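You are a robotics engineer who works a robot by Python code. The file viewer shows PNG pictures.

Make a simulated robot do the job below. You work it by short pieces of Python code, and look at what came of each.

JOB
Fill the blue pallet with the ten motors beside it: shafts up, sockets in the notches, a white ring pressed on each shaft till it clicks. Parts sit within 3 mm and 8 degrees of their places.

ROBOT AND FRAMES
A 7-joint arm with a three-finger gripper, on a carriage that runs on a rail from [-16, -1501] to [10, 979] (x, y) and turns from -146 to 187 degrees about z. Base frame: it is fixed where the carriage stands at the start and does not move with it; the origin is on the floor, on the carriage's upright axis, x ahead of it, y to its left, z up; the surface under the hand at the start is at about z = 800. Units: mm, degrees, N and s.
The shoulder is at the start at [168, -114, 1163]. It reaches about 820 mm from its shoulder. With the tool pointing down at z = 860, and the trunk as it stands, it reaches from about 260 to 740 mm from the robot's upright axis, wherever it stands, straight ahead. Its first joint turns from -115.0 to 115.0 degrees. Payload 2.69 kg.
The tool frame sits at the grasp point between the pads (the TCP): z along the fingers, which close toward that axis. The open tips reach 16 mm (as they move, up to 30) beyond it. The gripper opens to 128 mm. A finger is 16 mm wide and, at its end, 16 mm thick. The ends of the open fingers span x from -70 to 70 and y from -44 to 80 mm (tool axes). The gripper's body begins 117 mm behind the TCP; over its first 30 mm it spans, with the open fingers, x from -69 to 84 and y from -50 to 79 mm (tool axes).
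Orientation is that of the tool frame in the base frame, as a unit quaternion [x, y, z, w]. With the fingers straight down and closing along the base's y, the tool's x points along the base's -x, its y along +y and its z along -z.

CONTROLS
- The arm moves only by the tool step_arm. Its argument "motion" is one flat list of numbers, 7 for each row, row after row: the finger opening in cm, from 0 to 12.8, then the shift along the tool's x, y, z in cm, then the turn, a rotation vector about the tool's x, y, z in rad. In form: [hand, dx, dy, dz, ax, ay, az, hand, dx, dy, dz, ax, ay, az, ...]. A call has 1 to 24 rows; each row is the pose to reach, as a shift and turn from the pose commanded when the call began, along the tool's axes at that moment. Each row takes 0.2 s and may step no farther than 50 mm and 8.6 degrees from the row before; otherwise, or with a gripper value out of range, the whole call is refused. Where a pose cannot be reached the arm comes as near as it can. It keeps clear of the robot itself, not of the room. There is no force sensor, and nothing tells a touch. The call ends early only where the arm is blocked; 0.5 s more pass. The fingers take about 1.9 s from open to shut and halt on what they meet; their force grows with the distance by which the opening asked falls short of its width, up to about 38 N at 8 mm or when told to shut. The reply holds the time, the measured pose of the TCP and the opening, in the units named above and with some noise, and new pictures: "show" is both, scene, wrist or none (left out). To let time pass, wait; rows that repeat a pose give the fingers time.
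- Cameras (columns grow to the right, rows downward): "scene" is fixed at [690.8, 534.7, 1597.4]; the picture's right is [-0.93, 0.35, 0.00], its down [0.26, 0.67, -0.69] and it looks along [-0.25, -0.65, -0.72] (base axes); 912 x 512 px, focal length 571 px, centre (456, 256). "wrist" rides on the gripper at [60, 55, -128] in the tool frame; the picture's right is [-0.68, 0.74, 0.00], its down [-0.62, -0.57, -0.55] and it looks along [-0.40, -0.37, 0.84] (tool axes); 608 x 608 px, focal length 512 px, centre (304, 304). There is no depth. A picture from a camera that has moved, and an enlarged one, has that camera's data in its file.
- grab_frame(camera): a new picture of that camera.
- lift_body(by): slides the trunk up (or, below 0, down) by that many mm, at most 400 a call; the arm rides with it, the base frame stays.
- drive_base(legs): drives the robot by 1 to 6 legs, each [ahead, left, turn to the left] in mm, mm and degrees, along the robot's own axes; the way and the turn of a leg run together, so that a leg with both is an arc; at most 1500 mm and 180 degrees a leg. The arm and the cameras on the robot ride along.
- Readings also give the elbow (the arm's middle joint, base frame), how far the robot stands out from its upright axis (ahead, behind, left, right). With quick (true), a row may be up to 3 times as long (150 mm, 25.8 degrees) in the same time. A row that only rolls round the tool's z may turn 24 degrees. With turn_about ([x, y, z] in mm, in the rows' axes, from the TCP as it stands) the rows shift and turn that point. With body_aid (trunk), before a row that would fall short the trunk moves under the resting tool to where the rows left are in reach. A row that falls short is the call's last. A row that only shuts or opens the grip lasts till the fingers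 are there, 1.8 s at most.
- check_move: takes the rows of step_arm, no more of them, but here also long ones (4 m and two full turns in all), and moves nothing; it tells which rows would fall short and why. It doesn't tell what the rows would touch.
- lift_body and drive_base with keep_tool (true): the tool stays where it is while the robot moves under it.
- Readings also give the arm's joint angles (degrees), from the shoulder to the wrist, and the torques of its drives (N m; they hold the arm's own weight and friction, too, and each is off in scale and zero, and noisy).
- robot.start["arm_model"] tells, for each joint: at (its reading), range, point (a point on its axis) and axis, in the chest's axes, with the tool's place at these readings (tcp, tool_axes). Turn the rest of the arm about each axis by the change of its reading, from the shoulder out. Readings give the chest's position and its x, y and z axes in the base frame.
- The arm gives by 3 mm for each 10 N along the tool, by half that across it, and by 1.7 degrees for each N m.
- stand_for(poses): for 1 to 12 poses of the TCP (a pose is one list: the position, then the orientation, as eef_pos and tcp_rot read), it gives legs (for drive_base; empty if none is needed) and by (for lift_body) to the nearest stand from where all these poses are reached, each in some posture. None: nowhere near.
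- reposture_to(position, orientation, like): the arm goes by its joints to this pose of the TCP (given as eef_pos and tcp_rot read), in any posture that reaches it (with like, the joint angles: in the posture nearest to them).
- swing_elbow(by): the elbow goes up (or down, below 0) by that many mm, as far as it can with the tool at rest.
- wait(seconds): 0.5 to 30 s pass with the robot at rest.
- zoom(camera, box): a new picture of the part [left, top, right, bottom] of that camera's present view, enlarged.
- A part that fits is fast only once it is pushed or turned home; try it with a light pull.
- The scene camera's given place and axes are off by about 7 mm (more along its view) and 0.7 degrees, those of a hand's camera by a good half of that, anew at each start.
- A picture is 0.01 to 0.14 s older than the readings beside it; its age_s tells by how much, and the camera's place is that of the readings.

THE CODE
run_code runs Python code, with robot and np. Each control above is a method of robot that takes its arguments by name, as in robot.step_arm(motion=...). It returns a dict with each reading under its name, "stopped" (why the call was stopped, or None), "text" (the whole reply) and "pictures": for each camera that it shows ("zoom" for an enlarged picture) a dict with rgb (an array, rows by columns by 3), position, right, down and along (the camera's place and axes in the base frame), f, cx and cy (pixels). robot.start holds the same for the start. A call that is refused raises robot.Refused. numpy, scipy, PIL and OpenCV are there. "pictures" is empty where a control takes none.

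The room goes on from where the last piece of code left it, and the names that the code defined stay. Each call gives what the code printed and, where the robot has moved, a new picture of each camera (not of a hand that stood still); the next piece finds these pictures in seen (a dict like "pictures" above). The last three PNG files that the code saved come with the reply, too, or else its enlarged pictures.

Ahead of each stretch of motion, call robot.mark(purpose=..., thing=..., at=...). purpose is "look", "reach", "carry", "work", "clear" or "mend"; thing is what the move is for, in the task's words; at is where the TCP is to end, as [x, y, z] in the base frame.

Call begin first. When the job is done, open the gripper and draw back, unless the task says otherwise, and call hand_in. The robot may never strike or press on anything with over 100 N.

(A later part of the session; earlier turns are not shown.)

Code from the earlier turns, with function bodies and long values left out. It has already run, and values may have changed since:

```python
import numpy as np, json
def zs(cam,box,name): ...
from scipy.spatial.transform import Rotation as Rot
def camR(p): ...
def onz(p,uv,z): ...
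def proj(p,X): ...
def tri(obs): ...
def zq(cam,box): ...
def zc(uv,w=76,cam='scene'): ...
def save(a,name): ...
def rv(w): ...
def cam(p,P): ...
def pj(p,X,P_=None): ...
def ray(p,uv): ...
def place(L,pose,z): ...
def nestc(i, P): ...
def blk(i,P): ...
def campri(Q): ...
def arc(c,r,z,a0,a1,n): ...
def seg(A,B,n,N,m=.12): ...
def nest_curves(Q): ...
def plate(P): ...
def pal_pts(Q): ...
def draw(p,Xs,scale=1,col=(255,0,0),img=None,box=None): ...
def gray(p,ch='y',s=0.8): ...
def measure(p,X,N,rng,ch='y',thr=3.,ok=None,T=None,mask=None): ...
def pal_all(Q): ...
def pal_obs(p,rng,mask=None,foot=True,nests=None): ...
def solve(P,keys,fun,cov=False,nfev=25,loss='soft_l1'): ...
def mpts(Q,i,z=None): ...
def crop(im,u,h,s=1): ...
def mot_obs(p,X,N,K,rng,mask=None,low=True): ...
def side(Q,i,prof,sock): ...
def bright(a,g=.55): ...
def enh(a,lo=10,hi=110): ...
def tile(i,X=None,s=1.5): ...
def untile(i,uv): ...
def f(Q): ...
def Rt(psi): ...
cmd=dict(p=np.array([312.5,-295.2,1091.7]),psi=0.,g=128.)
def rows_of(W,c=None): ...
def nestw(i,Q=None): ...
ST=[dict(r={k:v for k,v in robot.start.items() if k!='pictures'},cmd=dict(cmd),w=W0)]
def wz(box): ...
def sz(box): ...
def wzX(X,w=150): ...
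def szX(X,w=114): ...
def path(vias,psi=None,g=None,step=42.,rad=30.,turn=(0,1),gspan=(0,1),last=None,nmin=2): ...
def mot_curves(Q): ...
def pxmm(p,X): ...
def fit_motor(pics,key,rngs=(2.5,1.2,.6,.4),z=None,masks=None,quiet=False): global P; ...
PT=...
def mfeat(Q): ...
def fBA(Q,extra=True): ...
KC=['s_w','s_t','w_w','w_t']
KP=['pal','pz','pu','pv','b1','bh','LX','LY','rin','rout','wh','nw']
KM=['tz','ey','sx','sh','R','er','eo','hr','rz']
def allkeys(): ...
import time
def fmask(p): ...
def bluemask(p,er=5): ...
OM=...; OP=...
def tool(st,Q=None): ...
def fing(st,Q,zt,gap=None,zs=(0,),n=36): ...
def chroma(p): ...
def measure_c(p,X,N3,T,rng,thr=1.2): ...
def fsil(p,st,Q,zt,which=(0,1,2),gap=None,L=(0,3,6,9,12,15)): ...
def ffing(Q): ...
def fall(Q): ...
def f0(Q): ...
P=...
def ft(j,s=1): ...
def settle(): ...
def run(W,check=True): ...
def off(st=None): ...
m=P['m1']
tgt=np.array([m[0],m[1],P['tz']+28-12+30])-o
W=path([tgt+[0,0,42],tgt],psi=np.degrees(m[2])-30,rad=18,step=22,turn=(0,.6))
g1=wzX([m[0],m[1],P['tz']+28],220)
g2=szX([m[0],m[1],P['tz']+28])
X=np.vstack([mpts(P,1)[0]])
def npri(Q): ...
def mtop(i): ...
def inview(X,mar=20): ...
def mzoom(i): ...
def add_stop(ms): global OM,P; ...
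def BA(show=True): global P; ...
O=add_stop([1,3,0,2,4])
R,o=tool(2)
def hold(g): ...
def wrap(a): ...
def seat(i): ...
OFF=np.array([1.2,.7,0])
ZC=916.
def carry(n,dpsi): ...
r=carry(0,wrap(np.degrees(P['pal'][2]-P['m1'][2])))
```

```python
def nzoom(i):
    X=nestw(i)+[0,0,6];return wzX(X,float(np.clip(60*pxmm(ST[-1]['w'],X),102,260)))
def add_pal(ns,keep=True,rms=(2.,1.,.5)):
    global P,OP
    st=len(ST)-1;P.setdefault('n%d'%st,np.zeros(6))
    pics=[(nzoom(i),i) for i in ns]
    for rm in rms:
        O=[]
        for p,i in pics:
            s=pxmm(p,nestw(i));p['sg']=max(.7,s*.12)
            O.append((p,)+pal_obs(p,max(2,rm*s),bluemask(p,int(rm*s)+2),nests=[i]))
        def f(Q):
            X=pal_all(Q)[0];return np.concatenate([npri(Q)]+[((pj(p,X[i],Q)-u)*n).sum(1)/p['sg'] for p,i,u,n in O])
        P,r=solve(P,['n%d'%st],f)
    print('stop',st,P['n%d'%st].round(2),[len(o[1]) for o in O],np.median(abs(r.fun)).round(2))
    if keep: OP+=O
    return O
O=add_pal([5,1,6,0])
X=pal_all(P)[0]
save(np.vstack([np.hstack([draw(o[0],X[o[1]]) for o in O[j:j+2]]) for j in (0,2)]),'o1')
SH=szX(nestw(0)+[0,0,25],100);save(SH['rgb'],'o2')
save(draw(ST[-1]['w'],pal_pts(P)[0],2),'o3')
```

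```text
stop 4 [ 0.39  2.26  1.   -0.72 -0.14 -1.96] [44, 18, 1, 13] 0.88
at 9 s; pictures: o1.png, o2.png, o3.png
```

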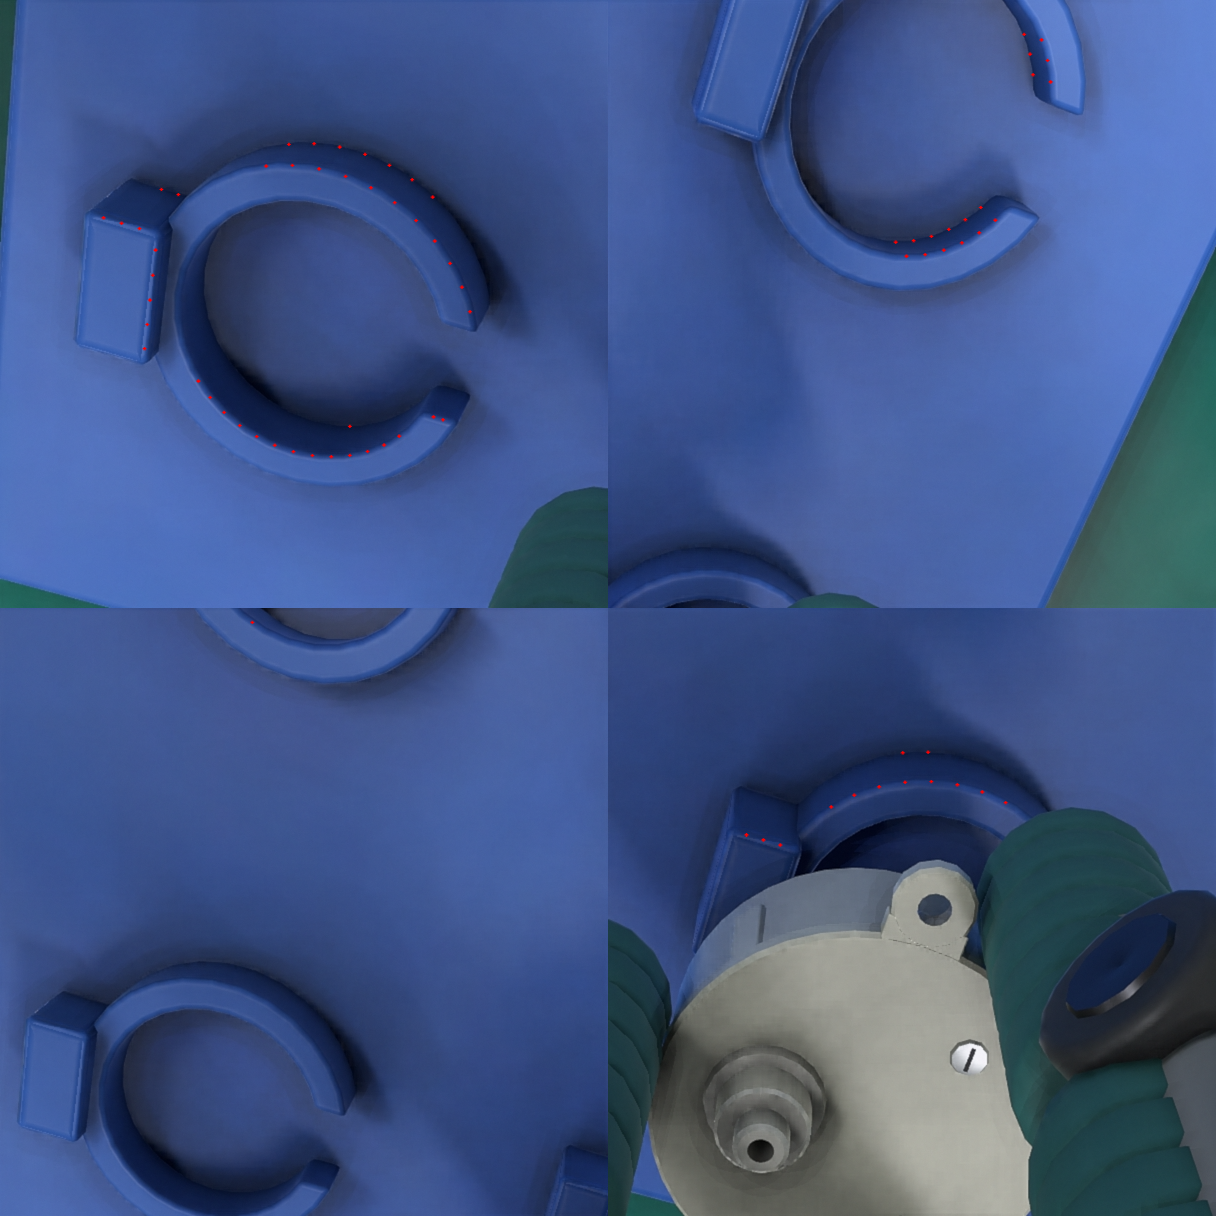

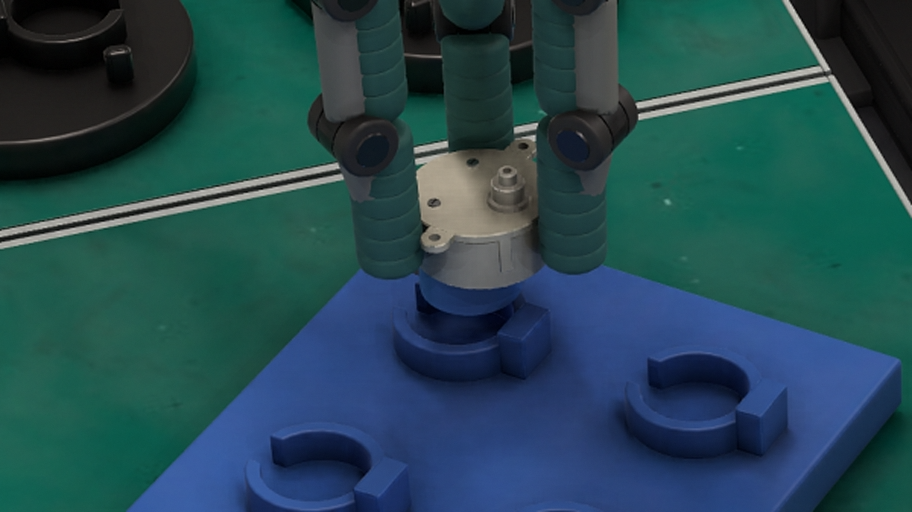

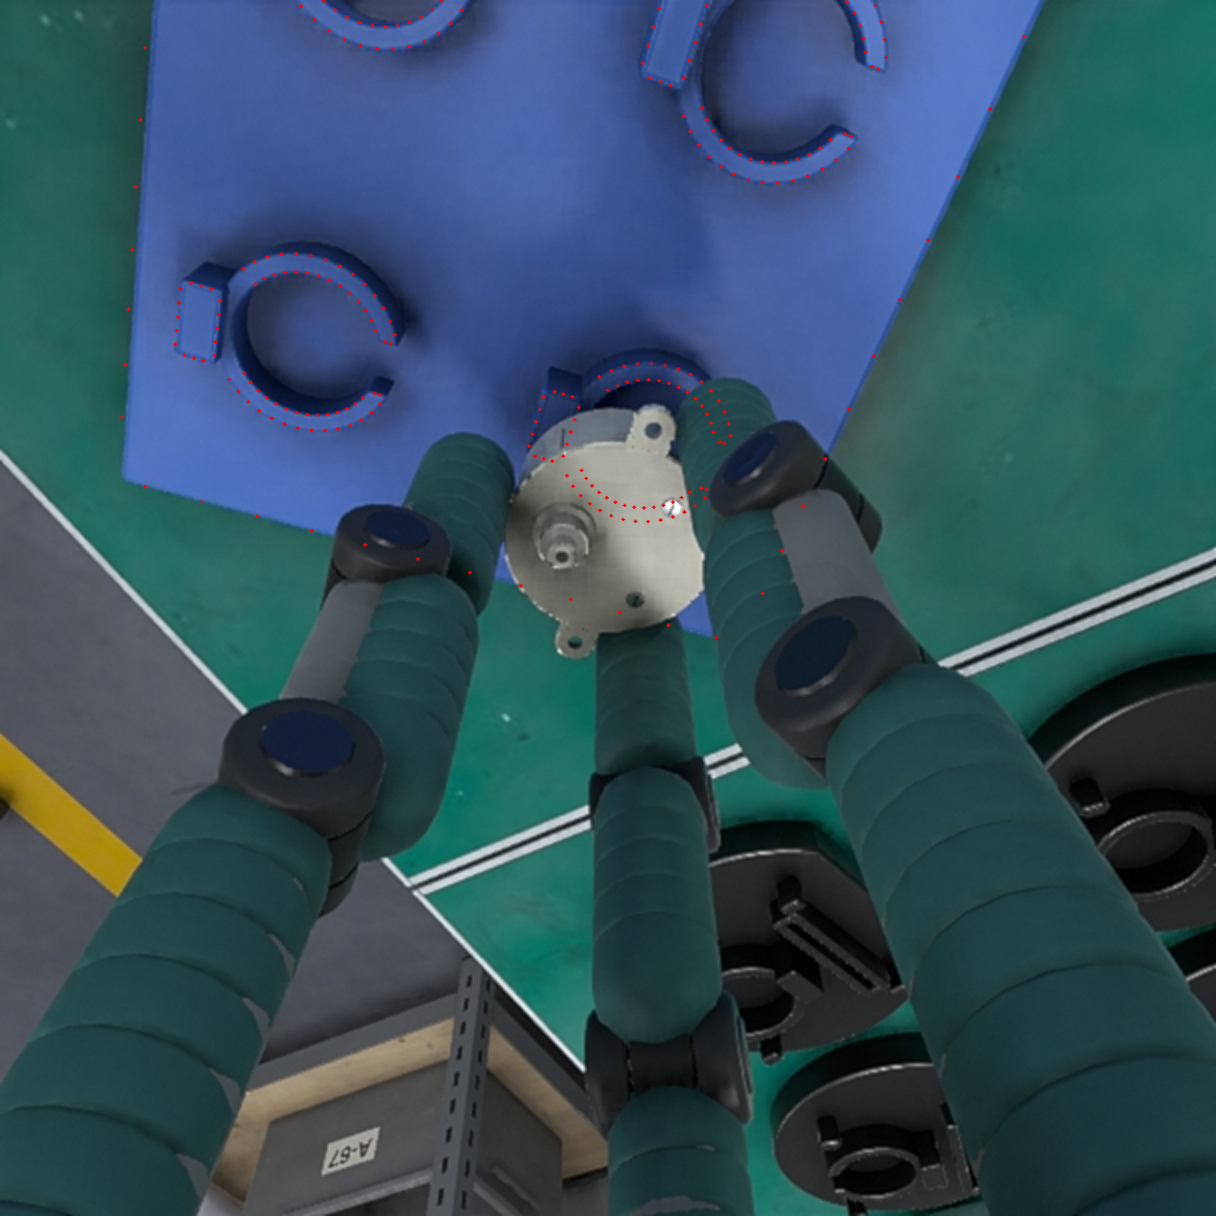

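```python
def held_T(st,h,Q=None):
    R,o=tool(st,Q)
    Rm=rv([h[4],h[5],0])@rv([0,0,h[3]])@np.diag([1.,-1,-1])   # motor axes in the tool frame
    return R@Rm,o+R@h[:3]
def held_pts(st,h,Q=None):
    Q=Q or P;X,N,K=mot_curves(Q);R,o=held_T(st,h,Q);return X@R.T+o,N@R.T,K
def held_init(st,m):
    R,o=tool(st);d=R.T@np.array([np.cos(P['m%d'%m][2]),np.sin(P['m%d'%m][2]),0])
    return np.array([0,0,(R.T@(mtop(m)-o))[2],np.arctan2(d[1],d[0]),0,0])
def fit_held(pics,st,key='h',rms=(1.2,.6,.35)):
    global P
    h0=P[key].copy()
    for rm in rms:
        X,N,K=held_pts(st,P[key]);O=[]
        for p in pics:
            s=pxmm(p,X.mean(0));p['sg']=max(.7,s*.1)
            O.append((p,)+mot_obs(p,X,N,K,max(2,rm*s),low=False))
        def f(Q):
            X=held_pts(st,Q[key],Q)[0]
            return np.concatenate([(Q[key]-h0)/[1,1,.4,.1,.01,.01]]+[((pj(p,X[i],Q)-u)*n).sum(1)/p['sg'] for p,i,u,n in O])
        P,r=solve(P,[key],f)
    print('held',P[key][:3].round(2),np.degrees(P[key][3:]).round(2),[len(o[1]) for o in O],np.median(abs(r.fun)).round(2))
    return O
P['h1']=held_init(2,1);print(P['h1'])
HW=wzX(held_T(4,P['h1'])[1],160)
OH=[('h1',4)+o for o in fit_held([HW],4,'h1')]
X,N,K=held_pts(4,P['h1'])
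for rng in (4,2):
    OH=OH[:1]+[('h1',4,SH)+mot_obs(SH,*held_pts(4,P['h1']),rng,low=False)]
    def npri(Q): return np.concatenate([Q[k]/np.array([.8,.8,.8,1.2,1.2,1.2]) for k in Q if k[0]=='n' and k[1:].isdigit()])
    def fBA(Q,extra=False):
        r=[campri(Q),npri(Q)]
        X=pal_all(Q)[0]
        for p,i,u,n in OP: r.append(((pj(p,X[i],Q)-u)*n).sum(1)/p.get('sg',.7))
        L=mot_curves(Q)[0]
        for p,m,i,u,n in OM: r.append(((pj(p,place(L[i],Q['m%d'%m],Q['tz']+28+Q.get('dz%d'%m,0)),Q)-u)*n).sum(1)/p.get('sg',.7))
        for p,k,u in PT: r.append((pj(p,Q[k],Q)-u)/1.)
        for k,st,p,i,u,n in OH:
            R,o=held_T(st,Q[k],Q);r.append(((pj(p,L[i]@R.T+o,Q)-u)*n).sum(1)/p.get('sg',.7))
        return np.concatenate(r)
    def allkeys(): return KC+KP+['b0','bw']+KM+['qA','qB']+sorted({'m%d'%o[1] for o in OM})+sorted({o[0] for o in OH})+[k for k in P if k[0]=='n' and k[1:].isdigit()]
    BA(rng==2)
def place_err(st,key,n):
    R,o=held_T(st,P[key]);can=o+R@[P['co'],0,-28];yaw=np.degrees(np.arctan2(R[1,0],R[0,0]))
    return nestw(n)-can,wrap(np.degrees(P['pal'][2])-yaw)
print(P['h1'],place_err(4,'h1',0),off())
R,o=held_T(4,P['h1']);can=arc((P['co'],0),P['cr'],-28,0,355,72)[0]@R.T+o
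save(draw(HW,held_pts(4,P['h1'])[0],1.5),'o1')
save(crop(draw(SH,np.vstack([can,held_pts(4,P['h1'])[0],pal_pts(P)[0]]),3.5),(470,260),150,3.5),'o2')
```

```text
[ 0.     0.    18.436  2.619  0.     0.   ]
held [-0.13  0.14 18.74] [150.18  -0.04   0.34] [75] 0.32
s_w [ 0.003 -0.009  0.006] [0.    0.001 0.001]
s_t [ 7.567  2.101 18.218] [0.853 0.561 0.99 ]
w_w [-0.004  0.     0.001] [0.001 0.001 0.   ]
w_t [-0.358 -1.043  3.444] [0.121 0.2   0.229]
tz 800.8785 0.5655
pz 816.0764 0.5685
pal [ 504.173 -342.877   -0.825] [0.523 0.545 0.001]
pu 65.7254 0.0499
pv 63.7169 0.0566
R 17.3765 0.0166
sh 8.524 0.0249
[[ 0.85 -0.27 -1.25  0.62  0.53  0.29]
 [-0.19 -0.36  0.31 -0.15  0.43 -0.51]
 [-0.71 -0.18 -0.02 -0.48  0.01  0.5 ]
 [ 0.25  1.96  0.62 -0.21 -0.7  -1.61]]
[-0.098  0.161 18.715  2.621 -0.001  0.006] (array([  3.452,   0.794, -15.105]), np.float64(0.08194476622844604)) [-2.731 -0.493  0.275]
at 9 s; pictures: o1.png, o2.png
```

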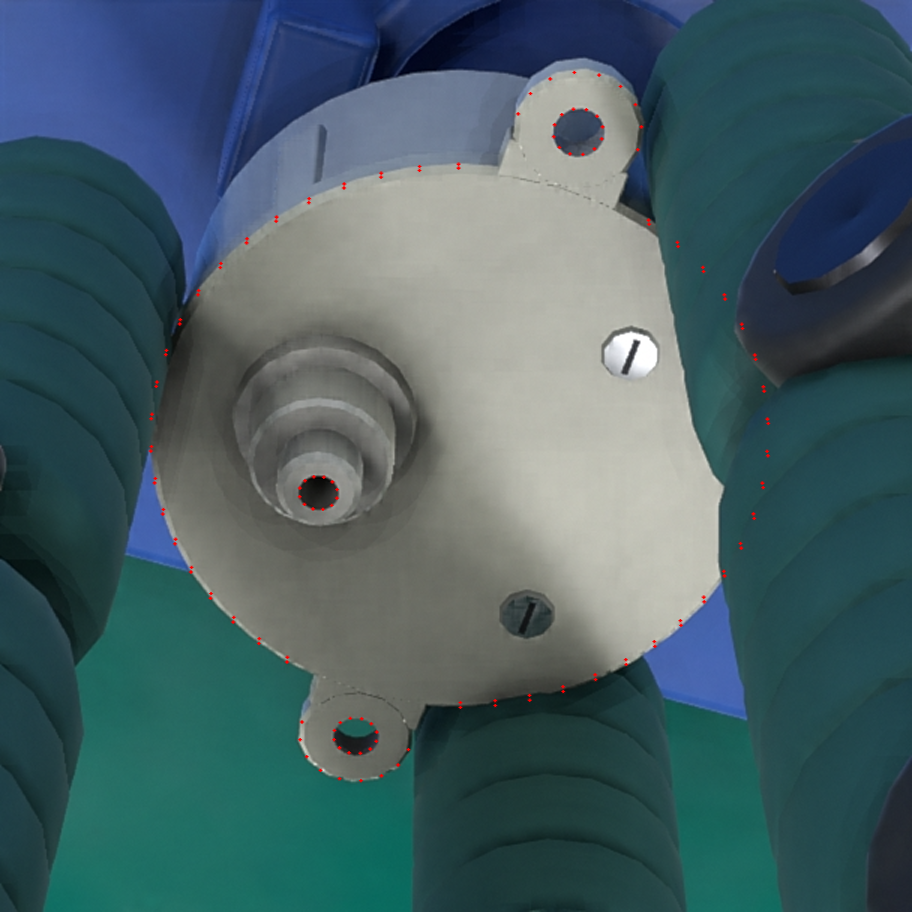

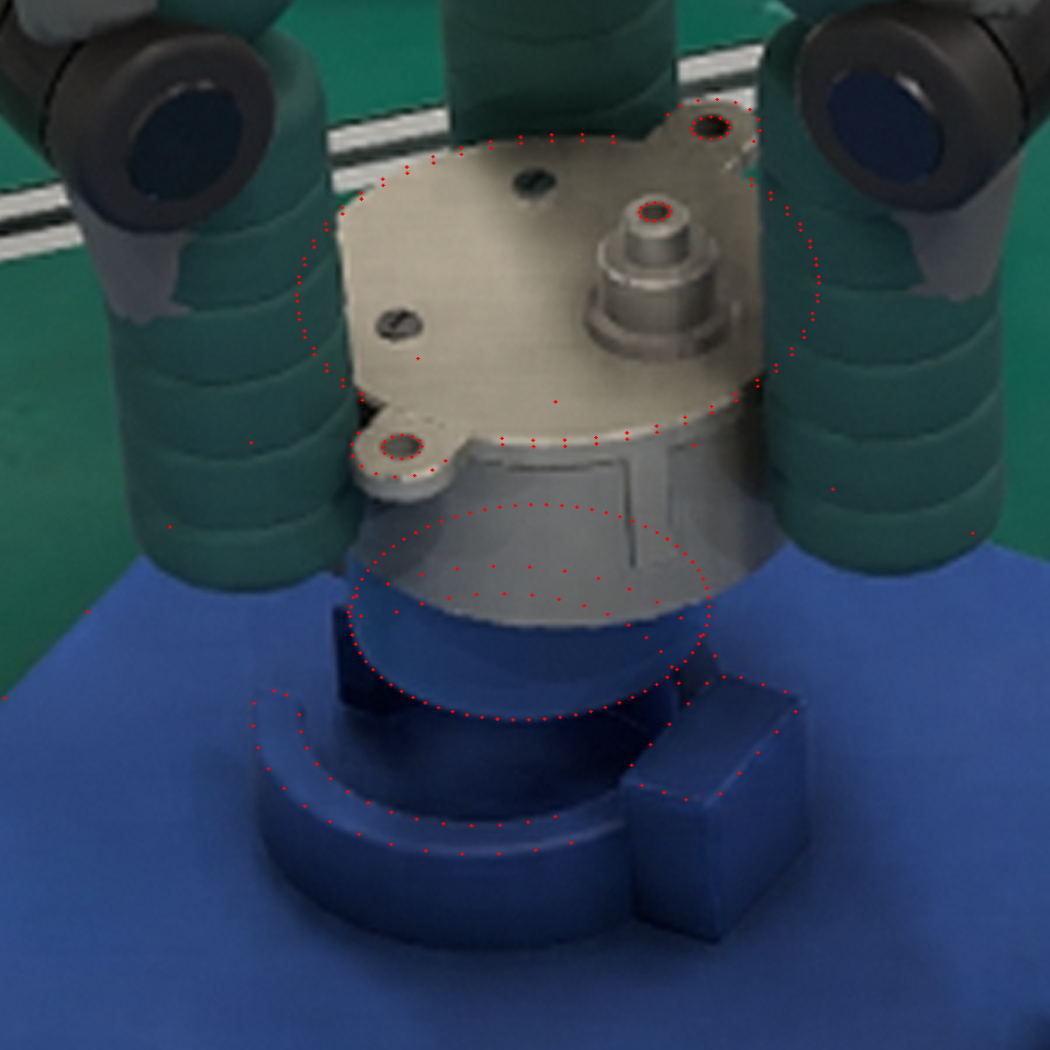

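```python
P['co']=4.1
e,dy=place_err(4,'h1',0)
t=cmd['p']+[e[0],e[1],e[2]+10.8]
r=run([(*(cmd['p']+[e[0]*.7,e[1]*.7,-1.5]),cmd['psi']+dy,28.),(*t,cmd['psi']+dy,28.)])
def look_place(n,key,ns,keep=False):
    st=len(ST)-1
    P['n%d'%st]=np.zeros(6)
    O=add_pal(ns,keep=keep,rms=(3,1.5,.7,.5))
    HW=wzX(held_T(st,P[key])[1],160);oh=fit_held([HW],st,key)
    SH=szX(nestw(n)+[0,0,22],100)
    # joint refinement with the scene camera
    for rng in (4,2):
        os_=(SH,)+mot_obs(SH,*held_pts(st,P[key]),rng,low=False);h0=P[key].copy()
        def f(Q):
            X=pal_all(Q)[0];H=held_pts(st,Q[key],Q)[0]
            return np.concatenate([Q['n%d'%st]/[1,1,1,1.5,1.5,1.5],(Q[key]-h0)/[1,1,.4,.1,.01,.01]]+[((pj(p,X[i],Q)-u)*n_).sum(1)/p['sg'] for p,i,u,n_ in O]+[((pj(p,H[i],Q)-u)*n_).sum(1)/p.get('sg',.7) for p,i,u,n_ in oh+[os_]])
        Q,r=solve(P,['n%d'%st,key],f);P.update(Q)
    e,dy=place_err(st,key,n)
    print('scene pts',len(os_[1]),'n',P['n%d'%st].round(2),'med',np.median(abs(r.fun)).round(2),'ERR',e.round(2),round(dy,2),'off',off().round(2))
    R,o=held_T(st,P[key]);can=arc((P['co'],0),P['cr'],-28,0,355,72)[0]@R.T+o
    a=crop(draw(SH,np.vstack([can,held_pts(st,P[key])[0],pal_pts(P)[0]]),2.03),pj(SH,nestw(n)+[0,0,22]),150,2.03)[:608,:608]
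    b=draw(ST[-1]['w'],np.vstack([held_pts(st,P[key])[0],pal_pts(P)[0]]))
    save(np.hstack([a,b]),'o1')
    return e,dy
e,dy=look_place(0,'h1',[5,1,0])
```

```text
st 5 rows 2 t 9.5 cmd [ 428.9 -452.   873.3] -77.1 read [-1.6 -0.4  1.8] pic [-1.8 -0.8  1.7] [-0.05 -0.15 -0.01] gap 33.9 j [36.5, 19.8, 56.1, 84.9, -11.5, 45.2, 8.7] tq [-0.13, -0.07, -21.73, -3.78, 0.01, -0.05, 0.04] 
stop 5 [ 0.6   0.41 -0.72 -0.27 -0.18 -0.37] [46, 17, 11] 0.53
held [-0.12  0.13 18.79] [150.17  -0.07   0.35] [75] 0.22
scene pts 67 n [ 0.48  0.58 -0.56 -0.03 -1.23 -0.76] med 0.4 ERR [ -1.58  -0.27 -11.83] -0.04 off [-1.19 -0.35  1.18]
at 10 s; pictures: scene, wrist, o1.png
```

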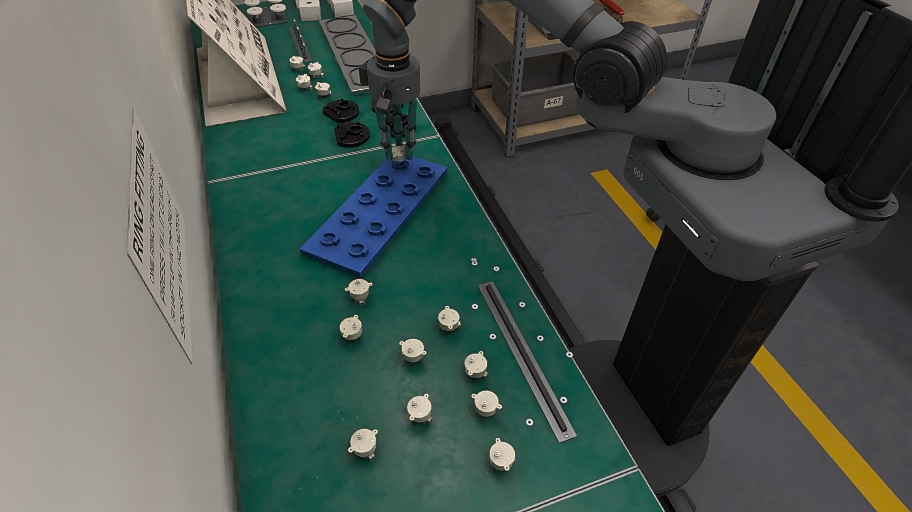

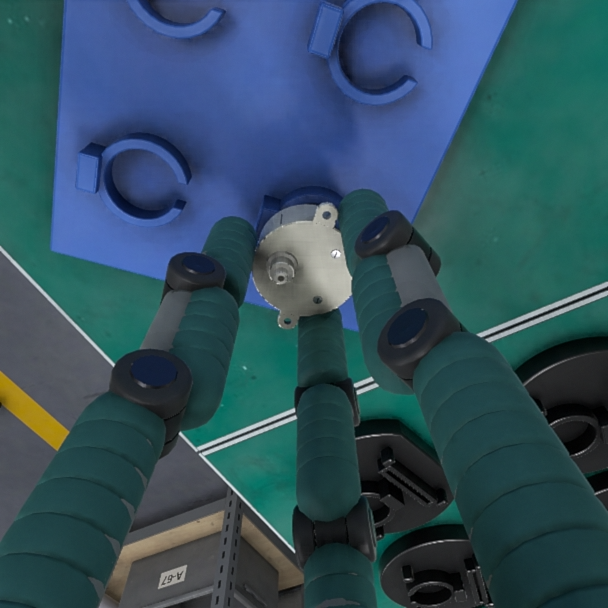

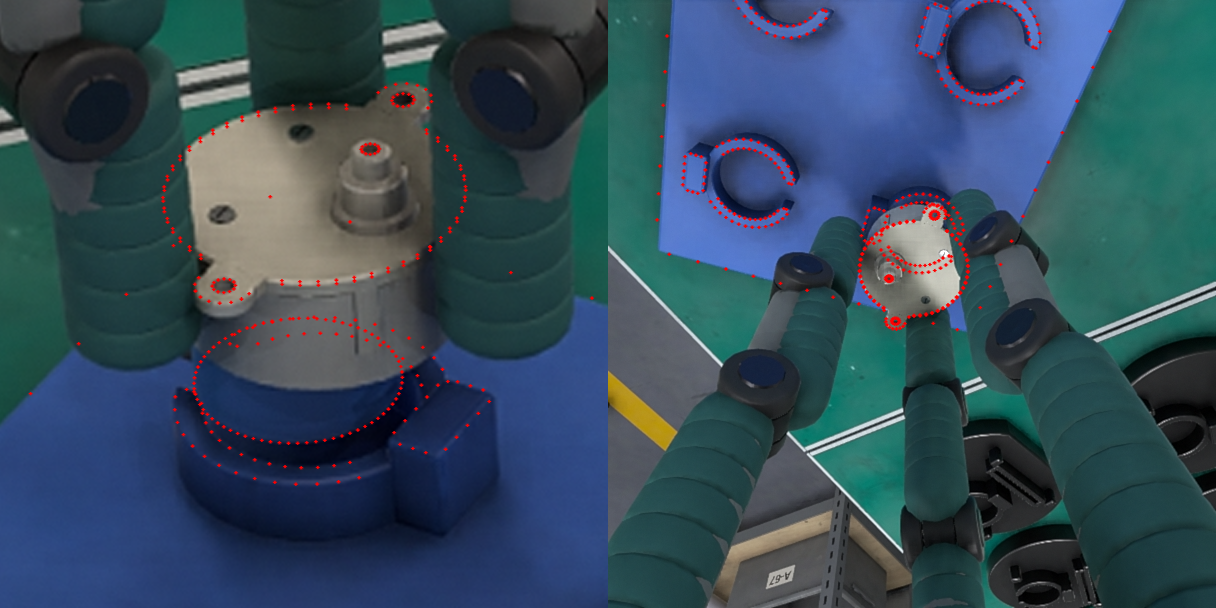

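```python
t=cmd['p']+[e[0],e[1],e[2]+10.]
r=run([(*t,cmd['psi']+dy,28.)])
e,dy=look_place(0,'h1',[5,1,0])
```

```text
st 6 rows 1 t 10.1 cmd [ 427.3 -452.3  871.5] -77.1 read [-2.4 -0.9  0.1] pic [-1.4 -1.8 -0.4] [-0.08 -0.26  0.13] gap 33.9 j [36.5, 19.9, 56.5, 84.9, -11.3, 44.7, 8.6] tq [0.43, -0.12, -21.91, -3.88, -0.01, -0.03, 0.04] 
stop 6 [ 0.61  1.34  0.06 -0.09  0.3  -0.63] [47, 18, 10] 0.59
held [-0.11  0.14 18.76] [150.16  -0.07   0.38] [75] 0.26
scene pts 67 n [ 0.6   1.4   0.12  0.06  0.04 -0.74] med 0.35 ERR [-0.42  0.09 -8.52] -0.09 off [-0.8  -0.42 -0.24]
at 10 s; pictures: scene, wrist, o1.png
```

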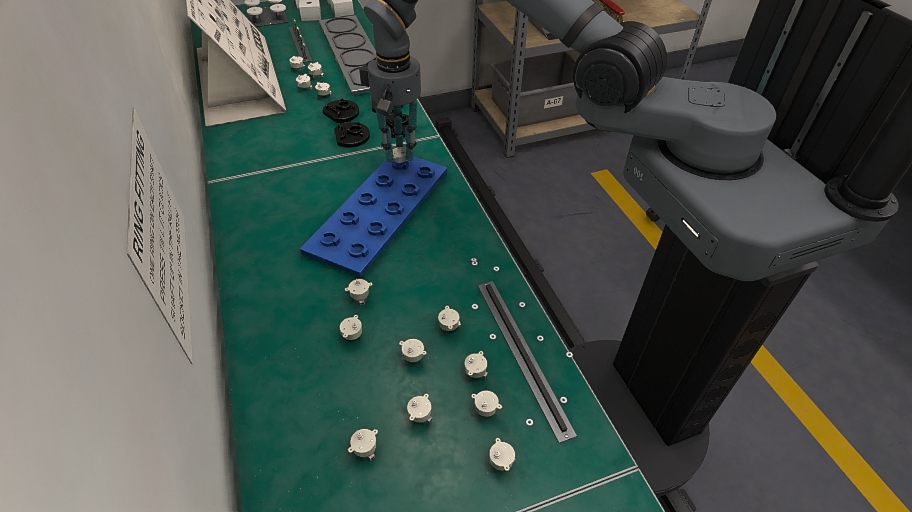

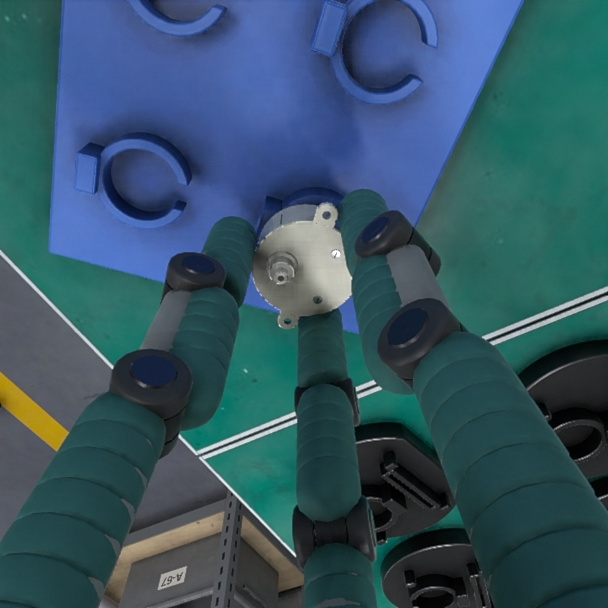

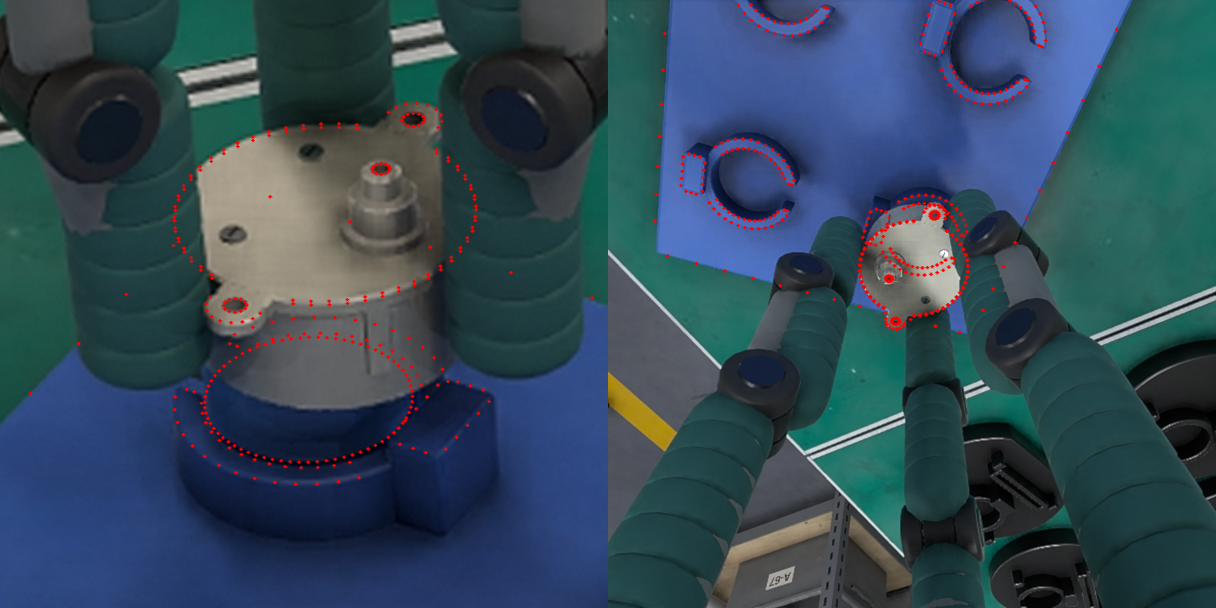

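```python
p=cmd['p']+[e[0],e[1],0]
r=run([(*(p+[0,0,e[2]*.35]),cmd['psi'],28.),(*(p+[0,0,e[2]*.8]),cmd['psi'],28.),(*(p+[0,0,e[2]-.3]),cmd['psi'],28.)])
e,dy=look_place(0,'h1',[5,1,0])
```

```text
st 7 rows 3 t 10.9 cmd [ 426.9 -452.2  862.7] -77.1 read [-0.7 -0.3  0.9] pic [-0.1 -1.3  0.2] [-0.01 -0.15  0.05] gap 33.9 j [36.4, 20.0, 57.7, 84.6, -11.1, 43.7, 9.1] tq [0.29, -0.22, -21.12, -3.89, -0.01, -0.05, 0.06] 
stop 7 [ 0.06  1.45  0.39  0.21  0.63 -0.66] [47, 18, 3] 0.59
held [-0.11  0.13 18.77] [150.16  -0.07   0.37] [74] 0.28
scene pts 66 n [-0.06  1.6   0.46  0.53 -0.24 -1.2 ] med 0.39 ERR [-0.51 -0.67 -0.66] -0.02 off [-0.18  0.23  0.75]
at 11 s; pictures: scene, wrist, o1.png
```

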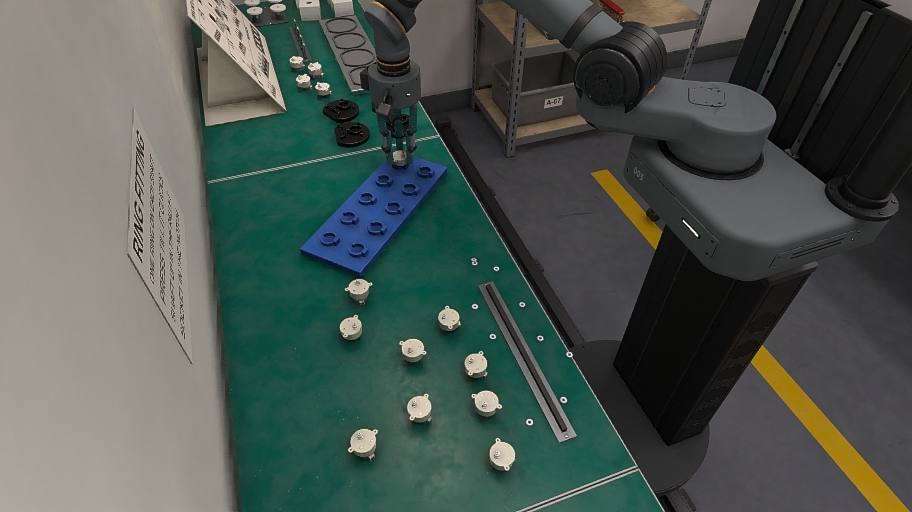

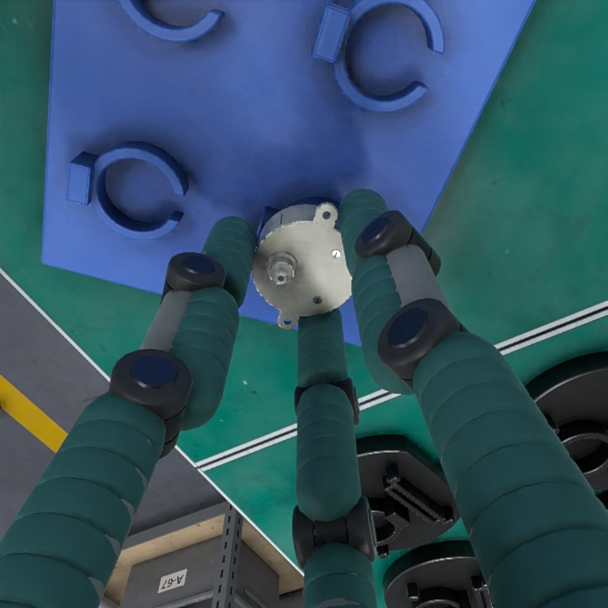

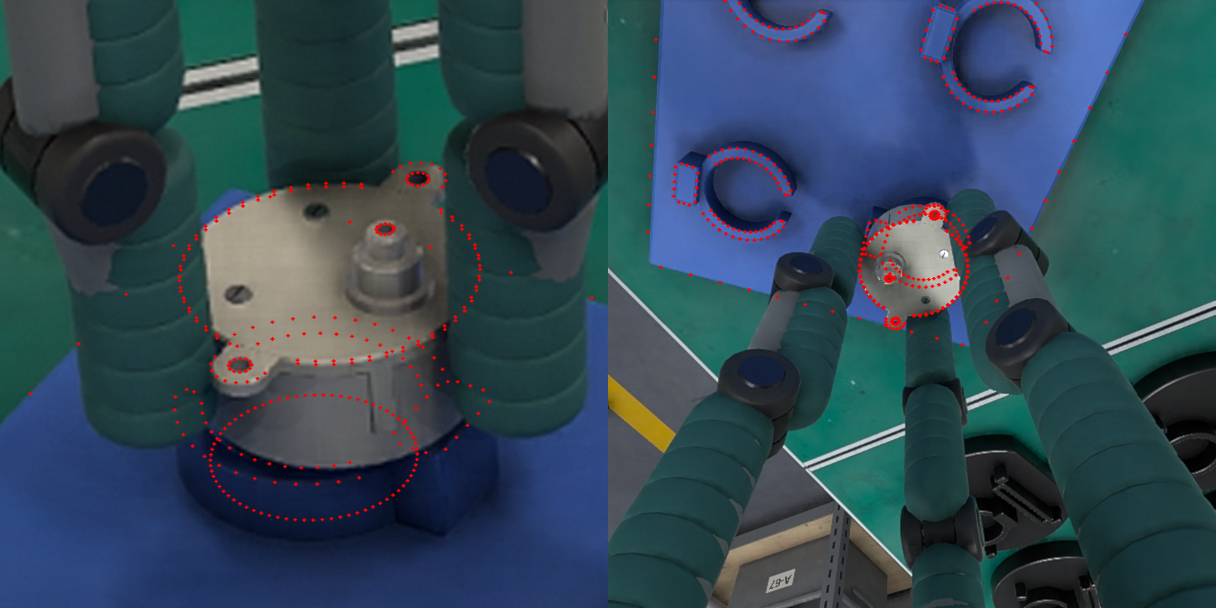

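```python
def release(g=48.,up=32.):
    p=cmd['p'].copy()
    robot.mark(purpose='clear',thing='motor',at=list(p+[0,0,up]))
    return run([hold(g),(*(p+[0,0,up*.3]),cmd['psi'],g),(*(p+[0,0,up]),cmd['psi'],g)])
FILLED={}
def check_seated(n,ns):
    global P
    st=len(ST)-1;k=20+n;s=seat(n)
    P['m%d'%k]=np.array([s[0],s[1],P['pal'][2]]);P['dz%d'%k]=P['pz']-P['tz']
    O=add_pal(ns,keep=False,rms=(3,1.5,.7,.5))
    pics=[mzoom(k),szX(mtop(k),100)]
    for rm in (1.5,.7,.4):
        OO=[]
        for p in pics:
            s_=pxmm(p,mtop(k));p['sg']=max(.7,s_*.1);OO.append((p,)+mot_obs(p,*mpts(P,k,mtop(k)[2]),max(2,rm*s_),low=False))
        def f(Q):
            X=pal_all(Q)[0];H=mpts(Q,k,Q['tz']+28+Q['dz%d'%k])[0]
            return np.concatenate([Q['n%d'%st]/[1,1,1,1.5,1.5,1.5]]+[((pj(p,X[i],Q)-u)*n_).sum(1)/p['sg'] for p,i,u,n_ in O]+[((pj(p,H[i],Q)-u)*n_).sum(1)/p['sg'] for p,i,u,n_ in OO])
        P,r=solve(P,['n%d'%st,'m%d'%k,'dz%d'%k],f)
    m=P['m%d'%k];can=m[:2]+P['co']*np.array([np.cos(m[2]),np.sin(m[2])])
    print('SEATED nest',n,'can off',(can-nestw(n)[:2]).round(2),'yaw',wrap(np.degrees(m[2]-P['pal'][2])).round(2),'top above floor',(mtop(k)[2]-P['pz']).round(2),[len(o[1]) for o in OO],np.median(abs(r.fun)).round(2),'off',off().round(2))
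    FILLED[n]=k
    H=mpts(P,k,mtop(k)[2])[0]
    save(np.hstack([draw(pics[0],H),crop(draw(pics[1],H,2.03),pj(pics[1],mtop(k)-[0,0,8]),150,2.03)[:608,:608]]),'o1')
r=release()
check_seated(0,[5,1])
```

```text
st 8 rows 3 t 12.5 cmd [ 426.9 -452.2  894.7] -77.1 read [1.5 0.9 0.5] pic [ 0.6 -1.  -0.8] [ 0.01 -0.2   0.08] gap 48.7 j [36.5, 19.7, 53.4, 85.3, -12.4, 48.0, 8.1] tq [1.08, -0.41, -20.92, -4.47, -0.09, 0.11, 0.02] 
stop 8 [ 0.47  1.43 -0.35 -0.16  0.13 -0.31] [46, 15] 0.63
SEATED nest 0 can off [0.56 0.48] yaw -0.04 top above floor 28.58 [83, 86] 0.37 off [ 1.25  0.6  -0.94]
at 12 s; pictures: scene, wrist, o1.png
```

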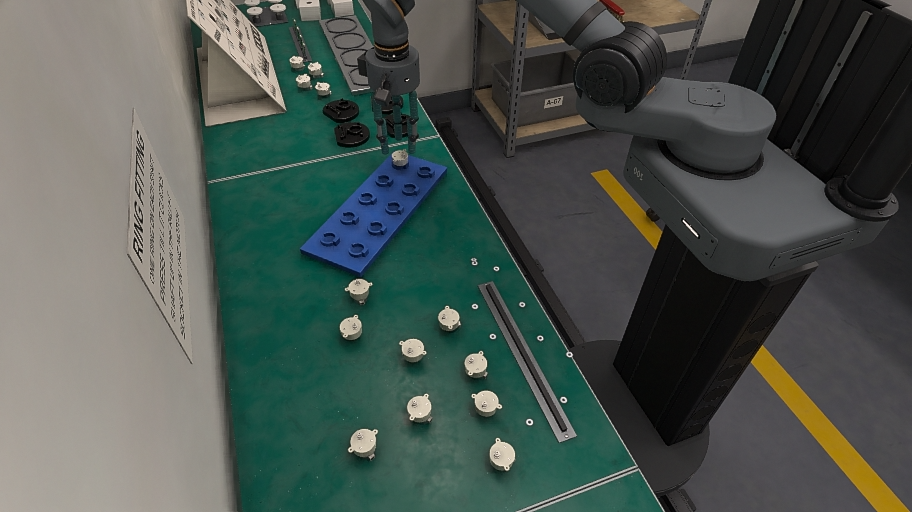

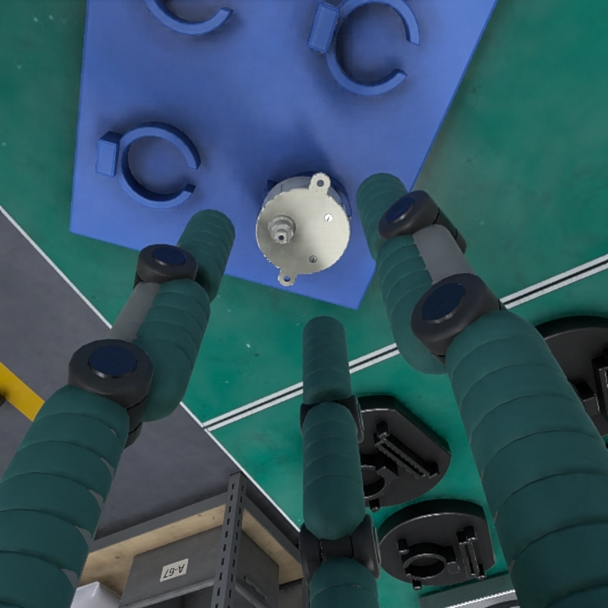

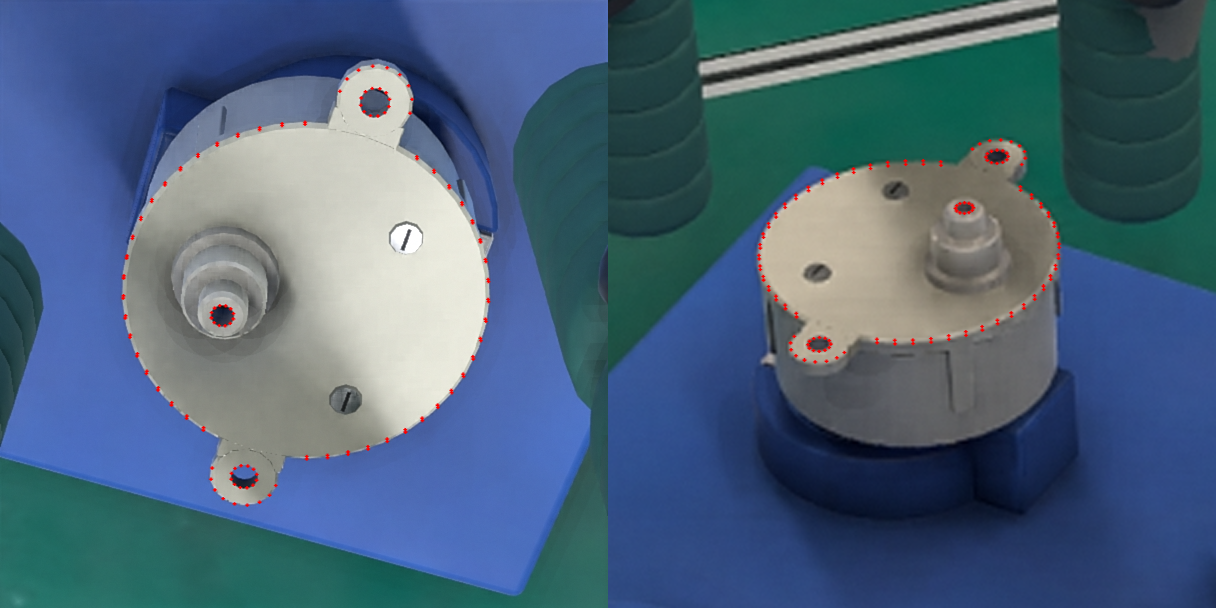

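```python
OFF=np.array([1.2,.7,0]);MH=28.5
def path2(vias,psi,g=None,step=44.,rad=30.,tail=(),turn=(0,1),gspan=(0,1),ease=(.35,.7)):
    """like path, with a gentler stop, then extra rows (tail) straight on"""
    p0=cmd['p'];g=cmd['g'] if g is None else g
    V=[p0]+[np.array(v,float) for v in vias];pts=[V[0]]
    for a,b,c in zip(V,V[1:],V[2:]):
        la,lc=np.linalg.norm(a-b),np.linalg.norm(c-b)
        A=b+(a-b)/la*min(rad*2 if la>150 else rad,la*.6);C=b+(c-b)/lc*min(rad*2 if lc>150 else rad,lc*.6)
        pts+=[(1-t)**2*A+2*t*(1-t)*b+t*t*C for t in np.linspace(0,1,12)]
    pts=np.array(pts+[V[-1]]);s=np.r_[0,np.cumsum(np.linalg.norm(np.diff(pts,axis=0),axis=1)+1e-9)];L=s[-1]
    dpsi=psi-cmd['psi']
    for n in range(7,60):
        v=np.ones(n);v[:2]=[.4,.78];v[-5:]=[.85,.65,.45,.3,.18]
        u=np.cumsum(v)/v.sum()
        w=np.ones(n);w[0]=.5;w[-2:]=[.7,.3]
        if abs(dpsi)<110: w[-3:]=[.6,.25,0]
        X=np.stack([np.interp(u*L,s,pts[:,k]) for k in range(3)],-1)
        a=cmd['psi']+dpsi*np.cumsum(w)/w.sum();t=np.arange(1,n+1)/n
        G=cmd['g']+(g-cmd['g'])*np.clip((t-gspan[0])/(gspan[1]-gspan[0]),0,1)
        if np.linalg.norm(np.diff(np.vstack([p0,X]),axis=0),axis=1).max()<=step and abs(np.diff(np.r_[cmd['psi'],a])).max()<=8.55: break
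    return [(*X[i],a[i],G[i]) for i in range(n)]
def pick_psi(i,near):
    a=np.degrees(P['m%d'%i][2])-90;return a+60*round((near-a)/60)
def reach(i,near):
    t=mtop(i)+[0,0,30+8.5+10]-OFF;p=cmd['p']
    robot.mark(purpose='reach',thing='motor',at=list(mtop(i)+[0,0,18.5]))
    W=path2([[t[0],t[1],905],t],pick_psi(i,near),g=50. if abs(cmd['g']-50)>3 else cmd['g'],rad=20)
    return run(W)
def still(i):
    """is motor i where it was? (scene and wrist)"""
    out=[]
    for p in (mzoom(i),szX(mtop(i))):
        X,N,K=mpts(P,i,mtop(i)[2]);s=pxmm(p,mtop(i))
        a=mot_obs(p,X,N,K,max(2,(.5 if p['cam']=='s' else .6)*s),low=False);out.append(len(a[0]))
    return out
def near_motors(i):
    return [j for j in range(10) if j not in DONE and inview(mtop(j),40)]
DONE={1}
r=reach(3,-102)
ms=near_motors(3);print(ms)
O=add_stop(ms);R,o=tool(len(ST)-1);print(still(3),'diff',(mtop(3)-o).round(2),'off',off().round(2))
save(draw(ST[-1]['w'],np.vstack([mpts(P,j)[0] for j in ms]),1.5),'o1')
```

```text
st 9 rows 14 t 15.6 cmd [475.1 -18.2 877.4] -102.6 read [-0.5 -0.4  1.8] pic [-0.2 -0.3  0.4] [ 0.01 -0.05  0.22] gap 48.7 j [-18.4, 32.8, 39.0, 133.3, -2.1, 8.9, 85.6] tq [0.98, -0.29, -15.25, -1.2, 0.05, -0.04, -0.01] 
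[3]
stop 9 [ 0.7  -1.18 -0.49  0.98 -0.   -0.41] [(3, 83)] 0.39
[83, 74] diff [  0.81   2.28 -48.45] off [ 0.39 -1.58 -0.05]
at 16 s; pictures: scene, wrist, o1.png
```

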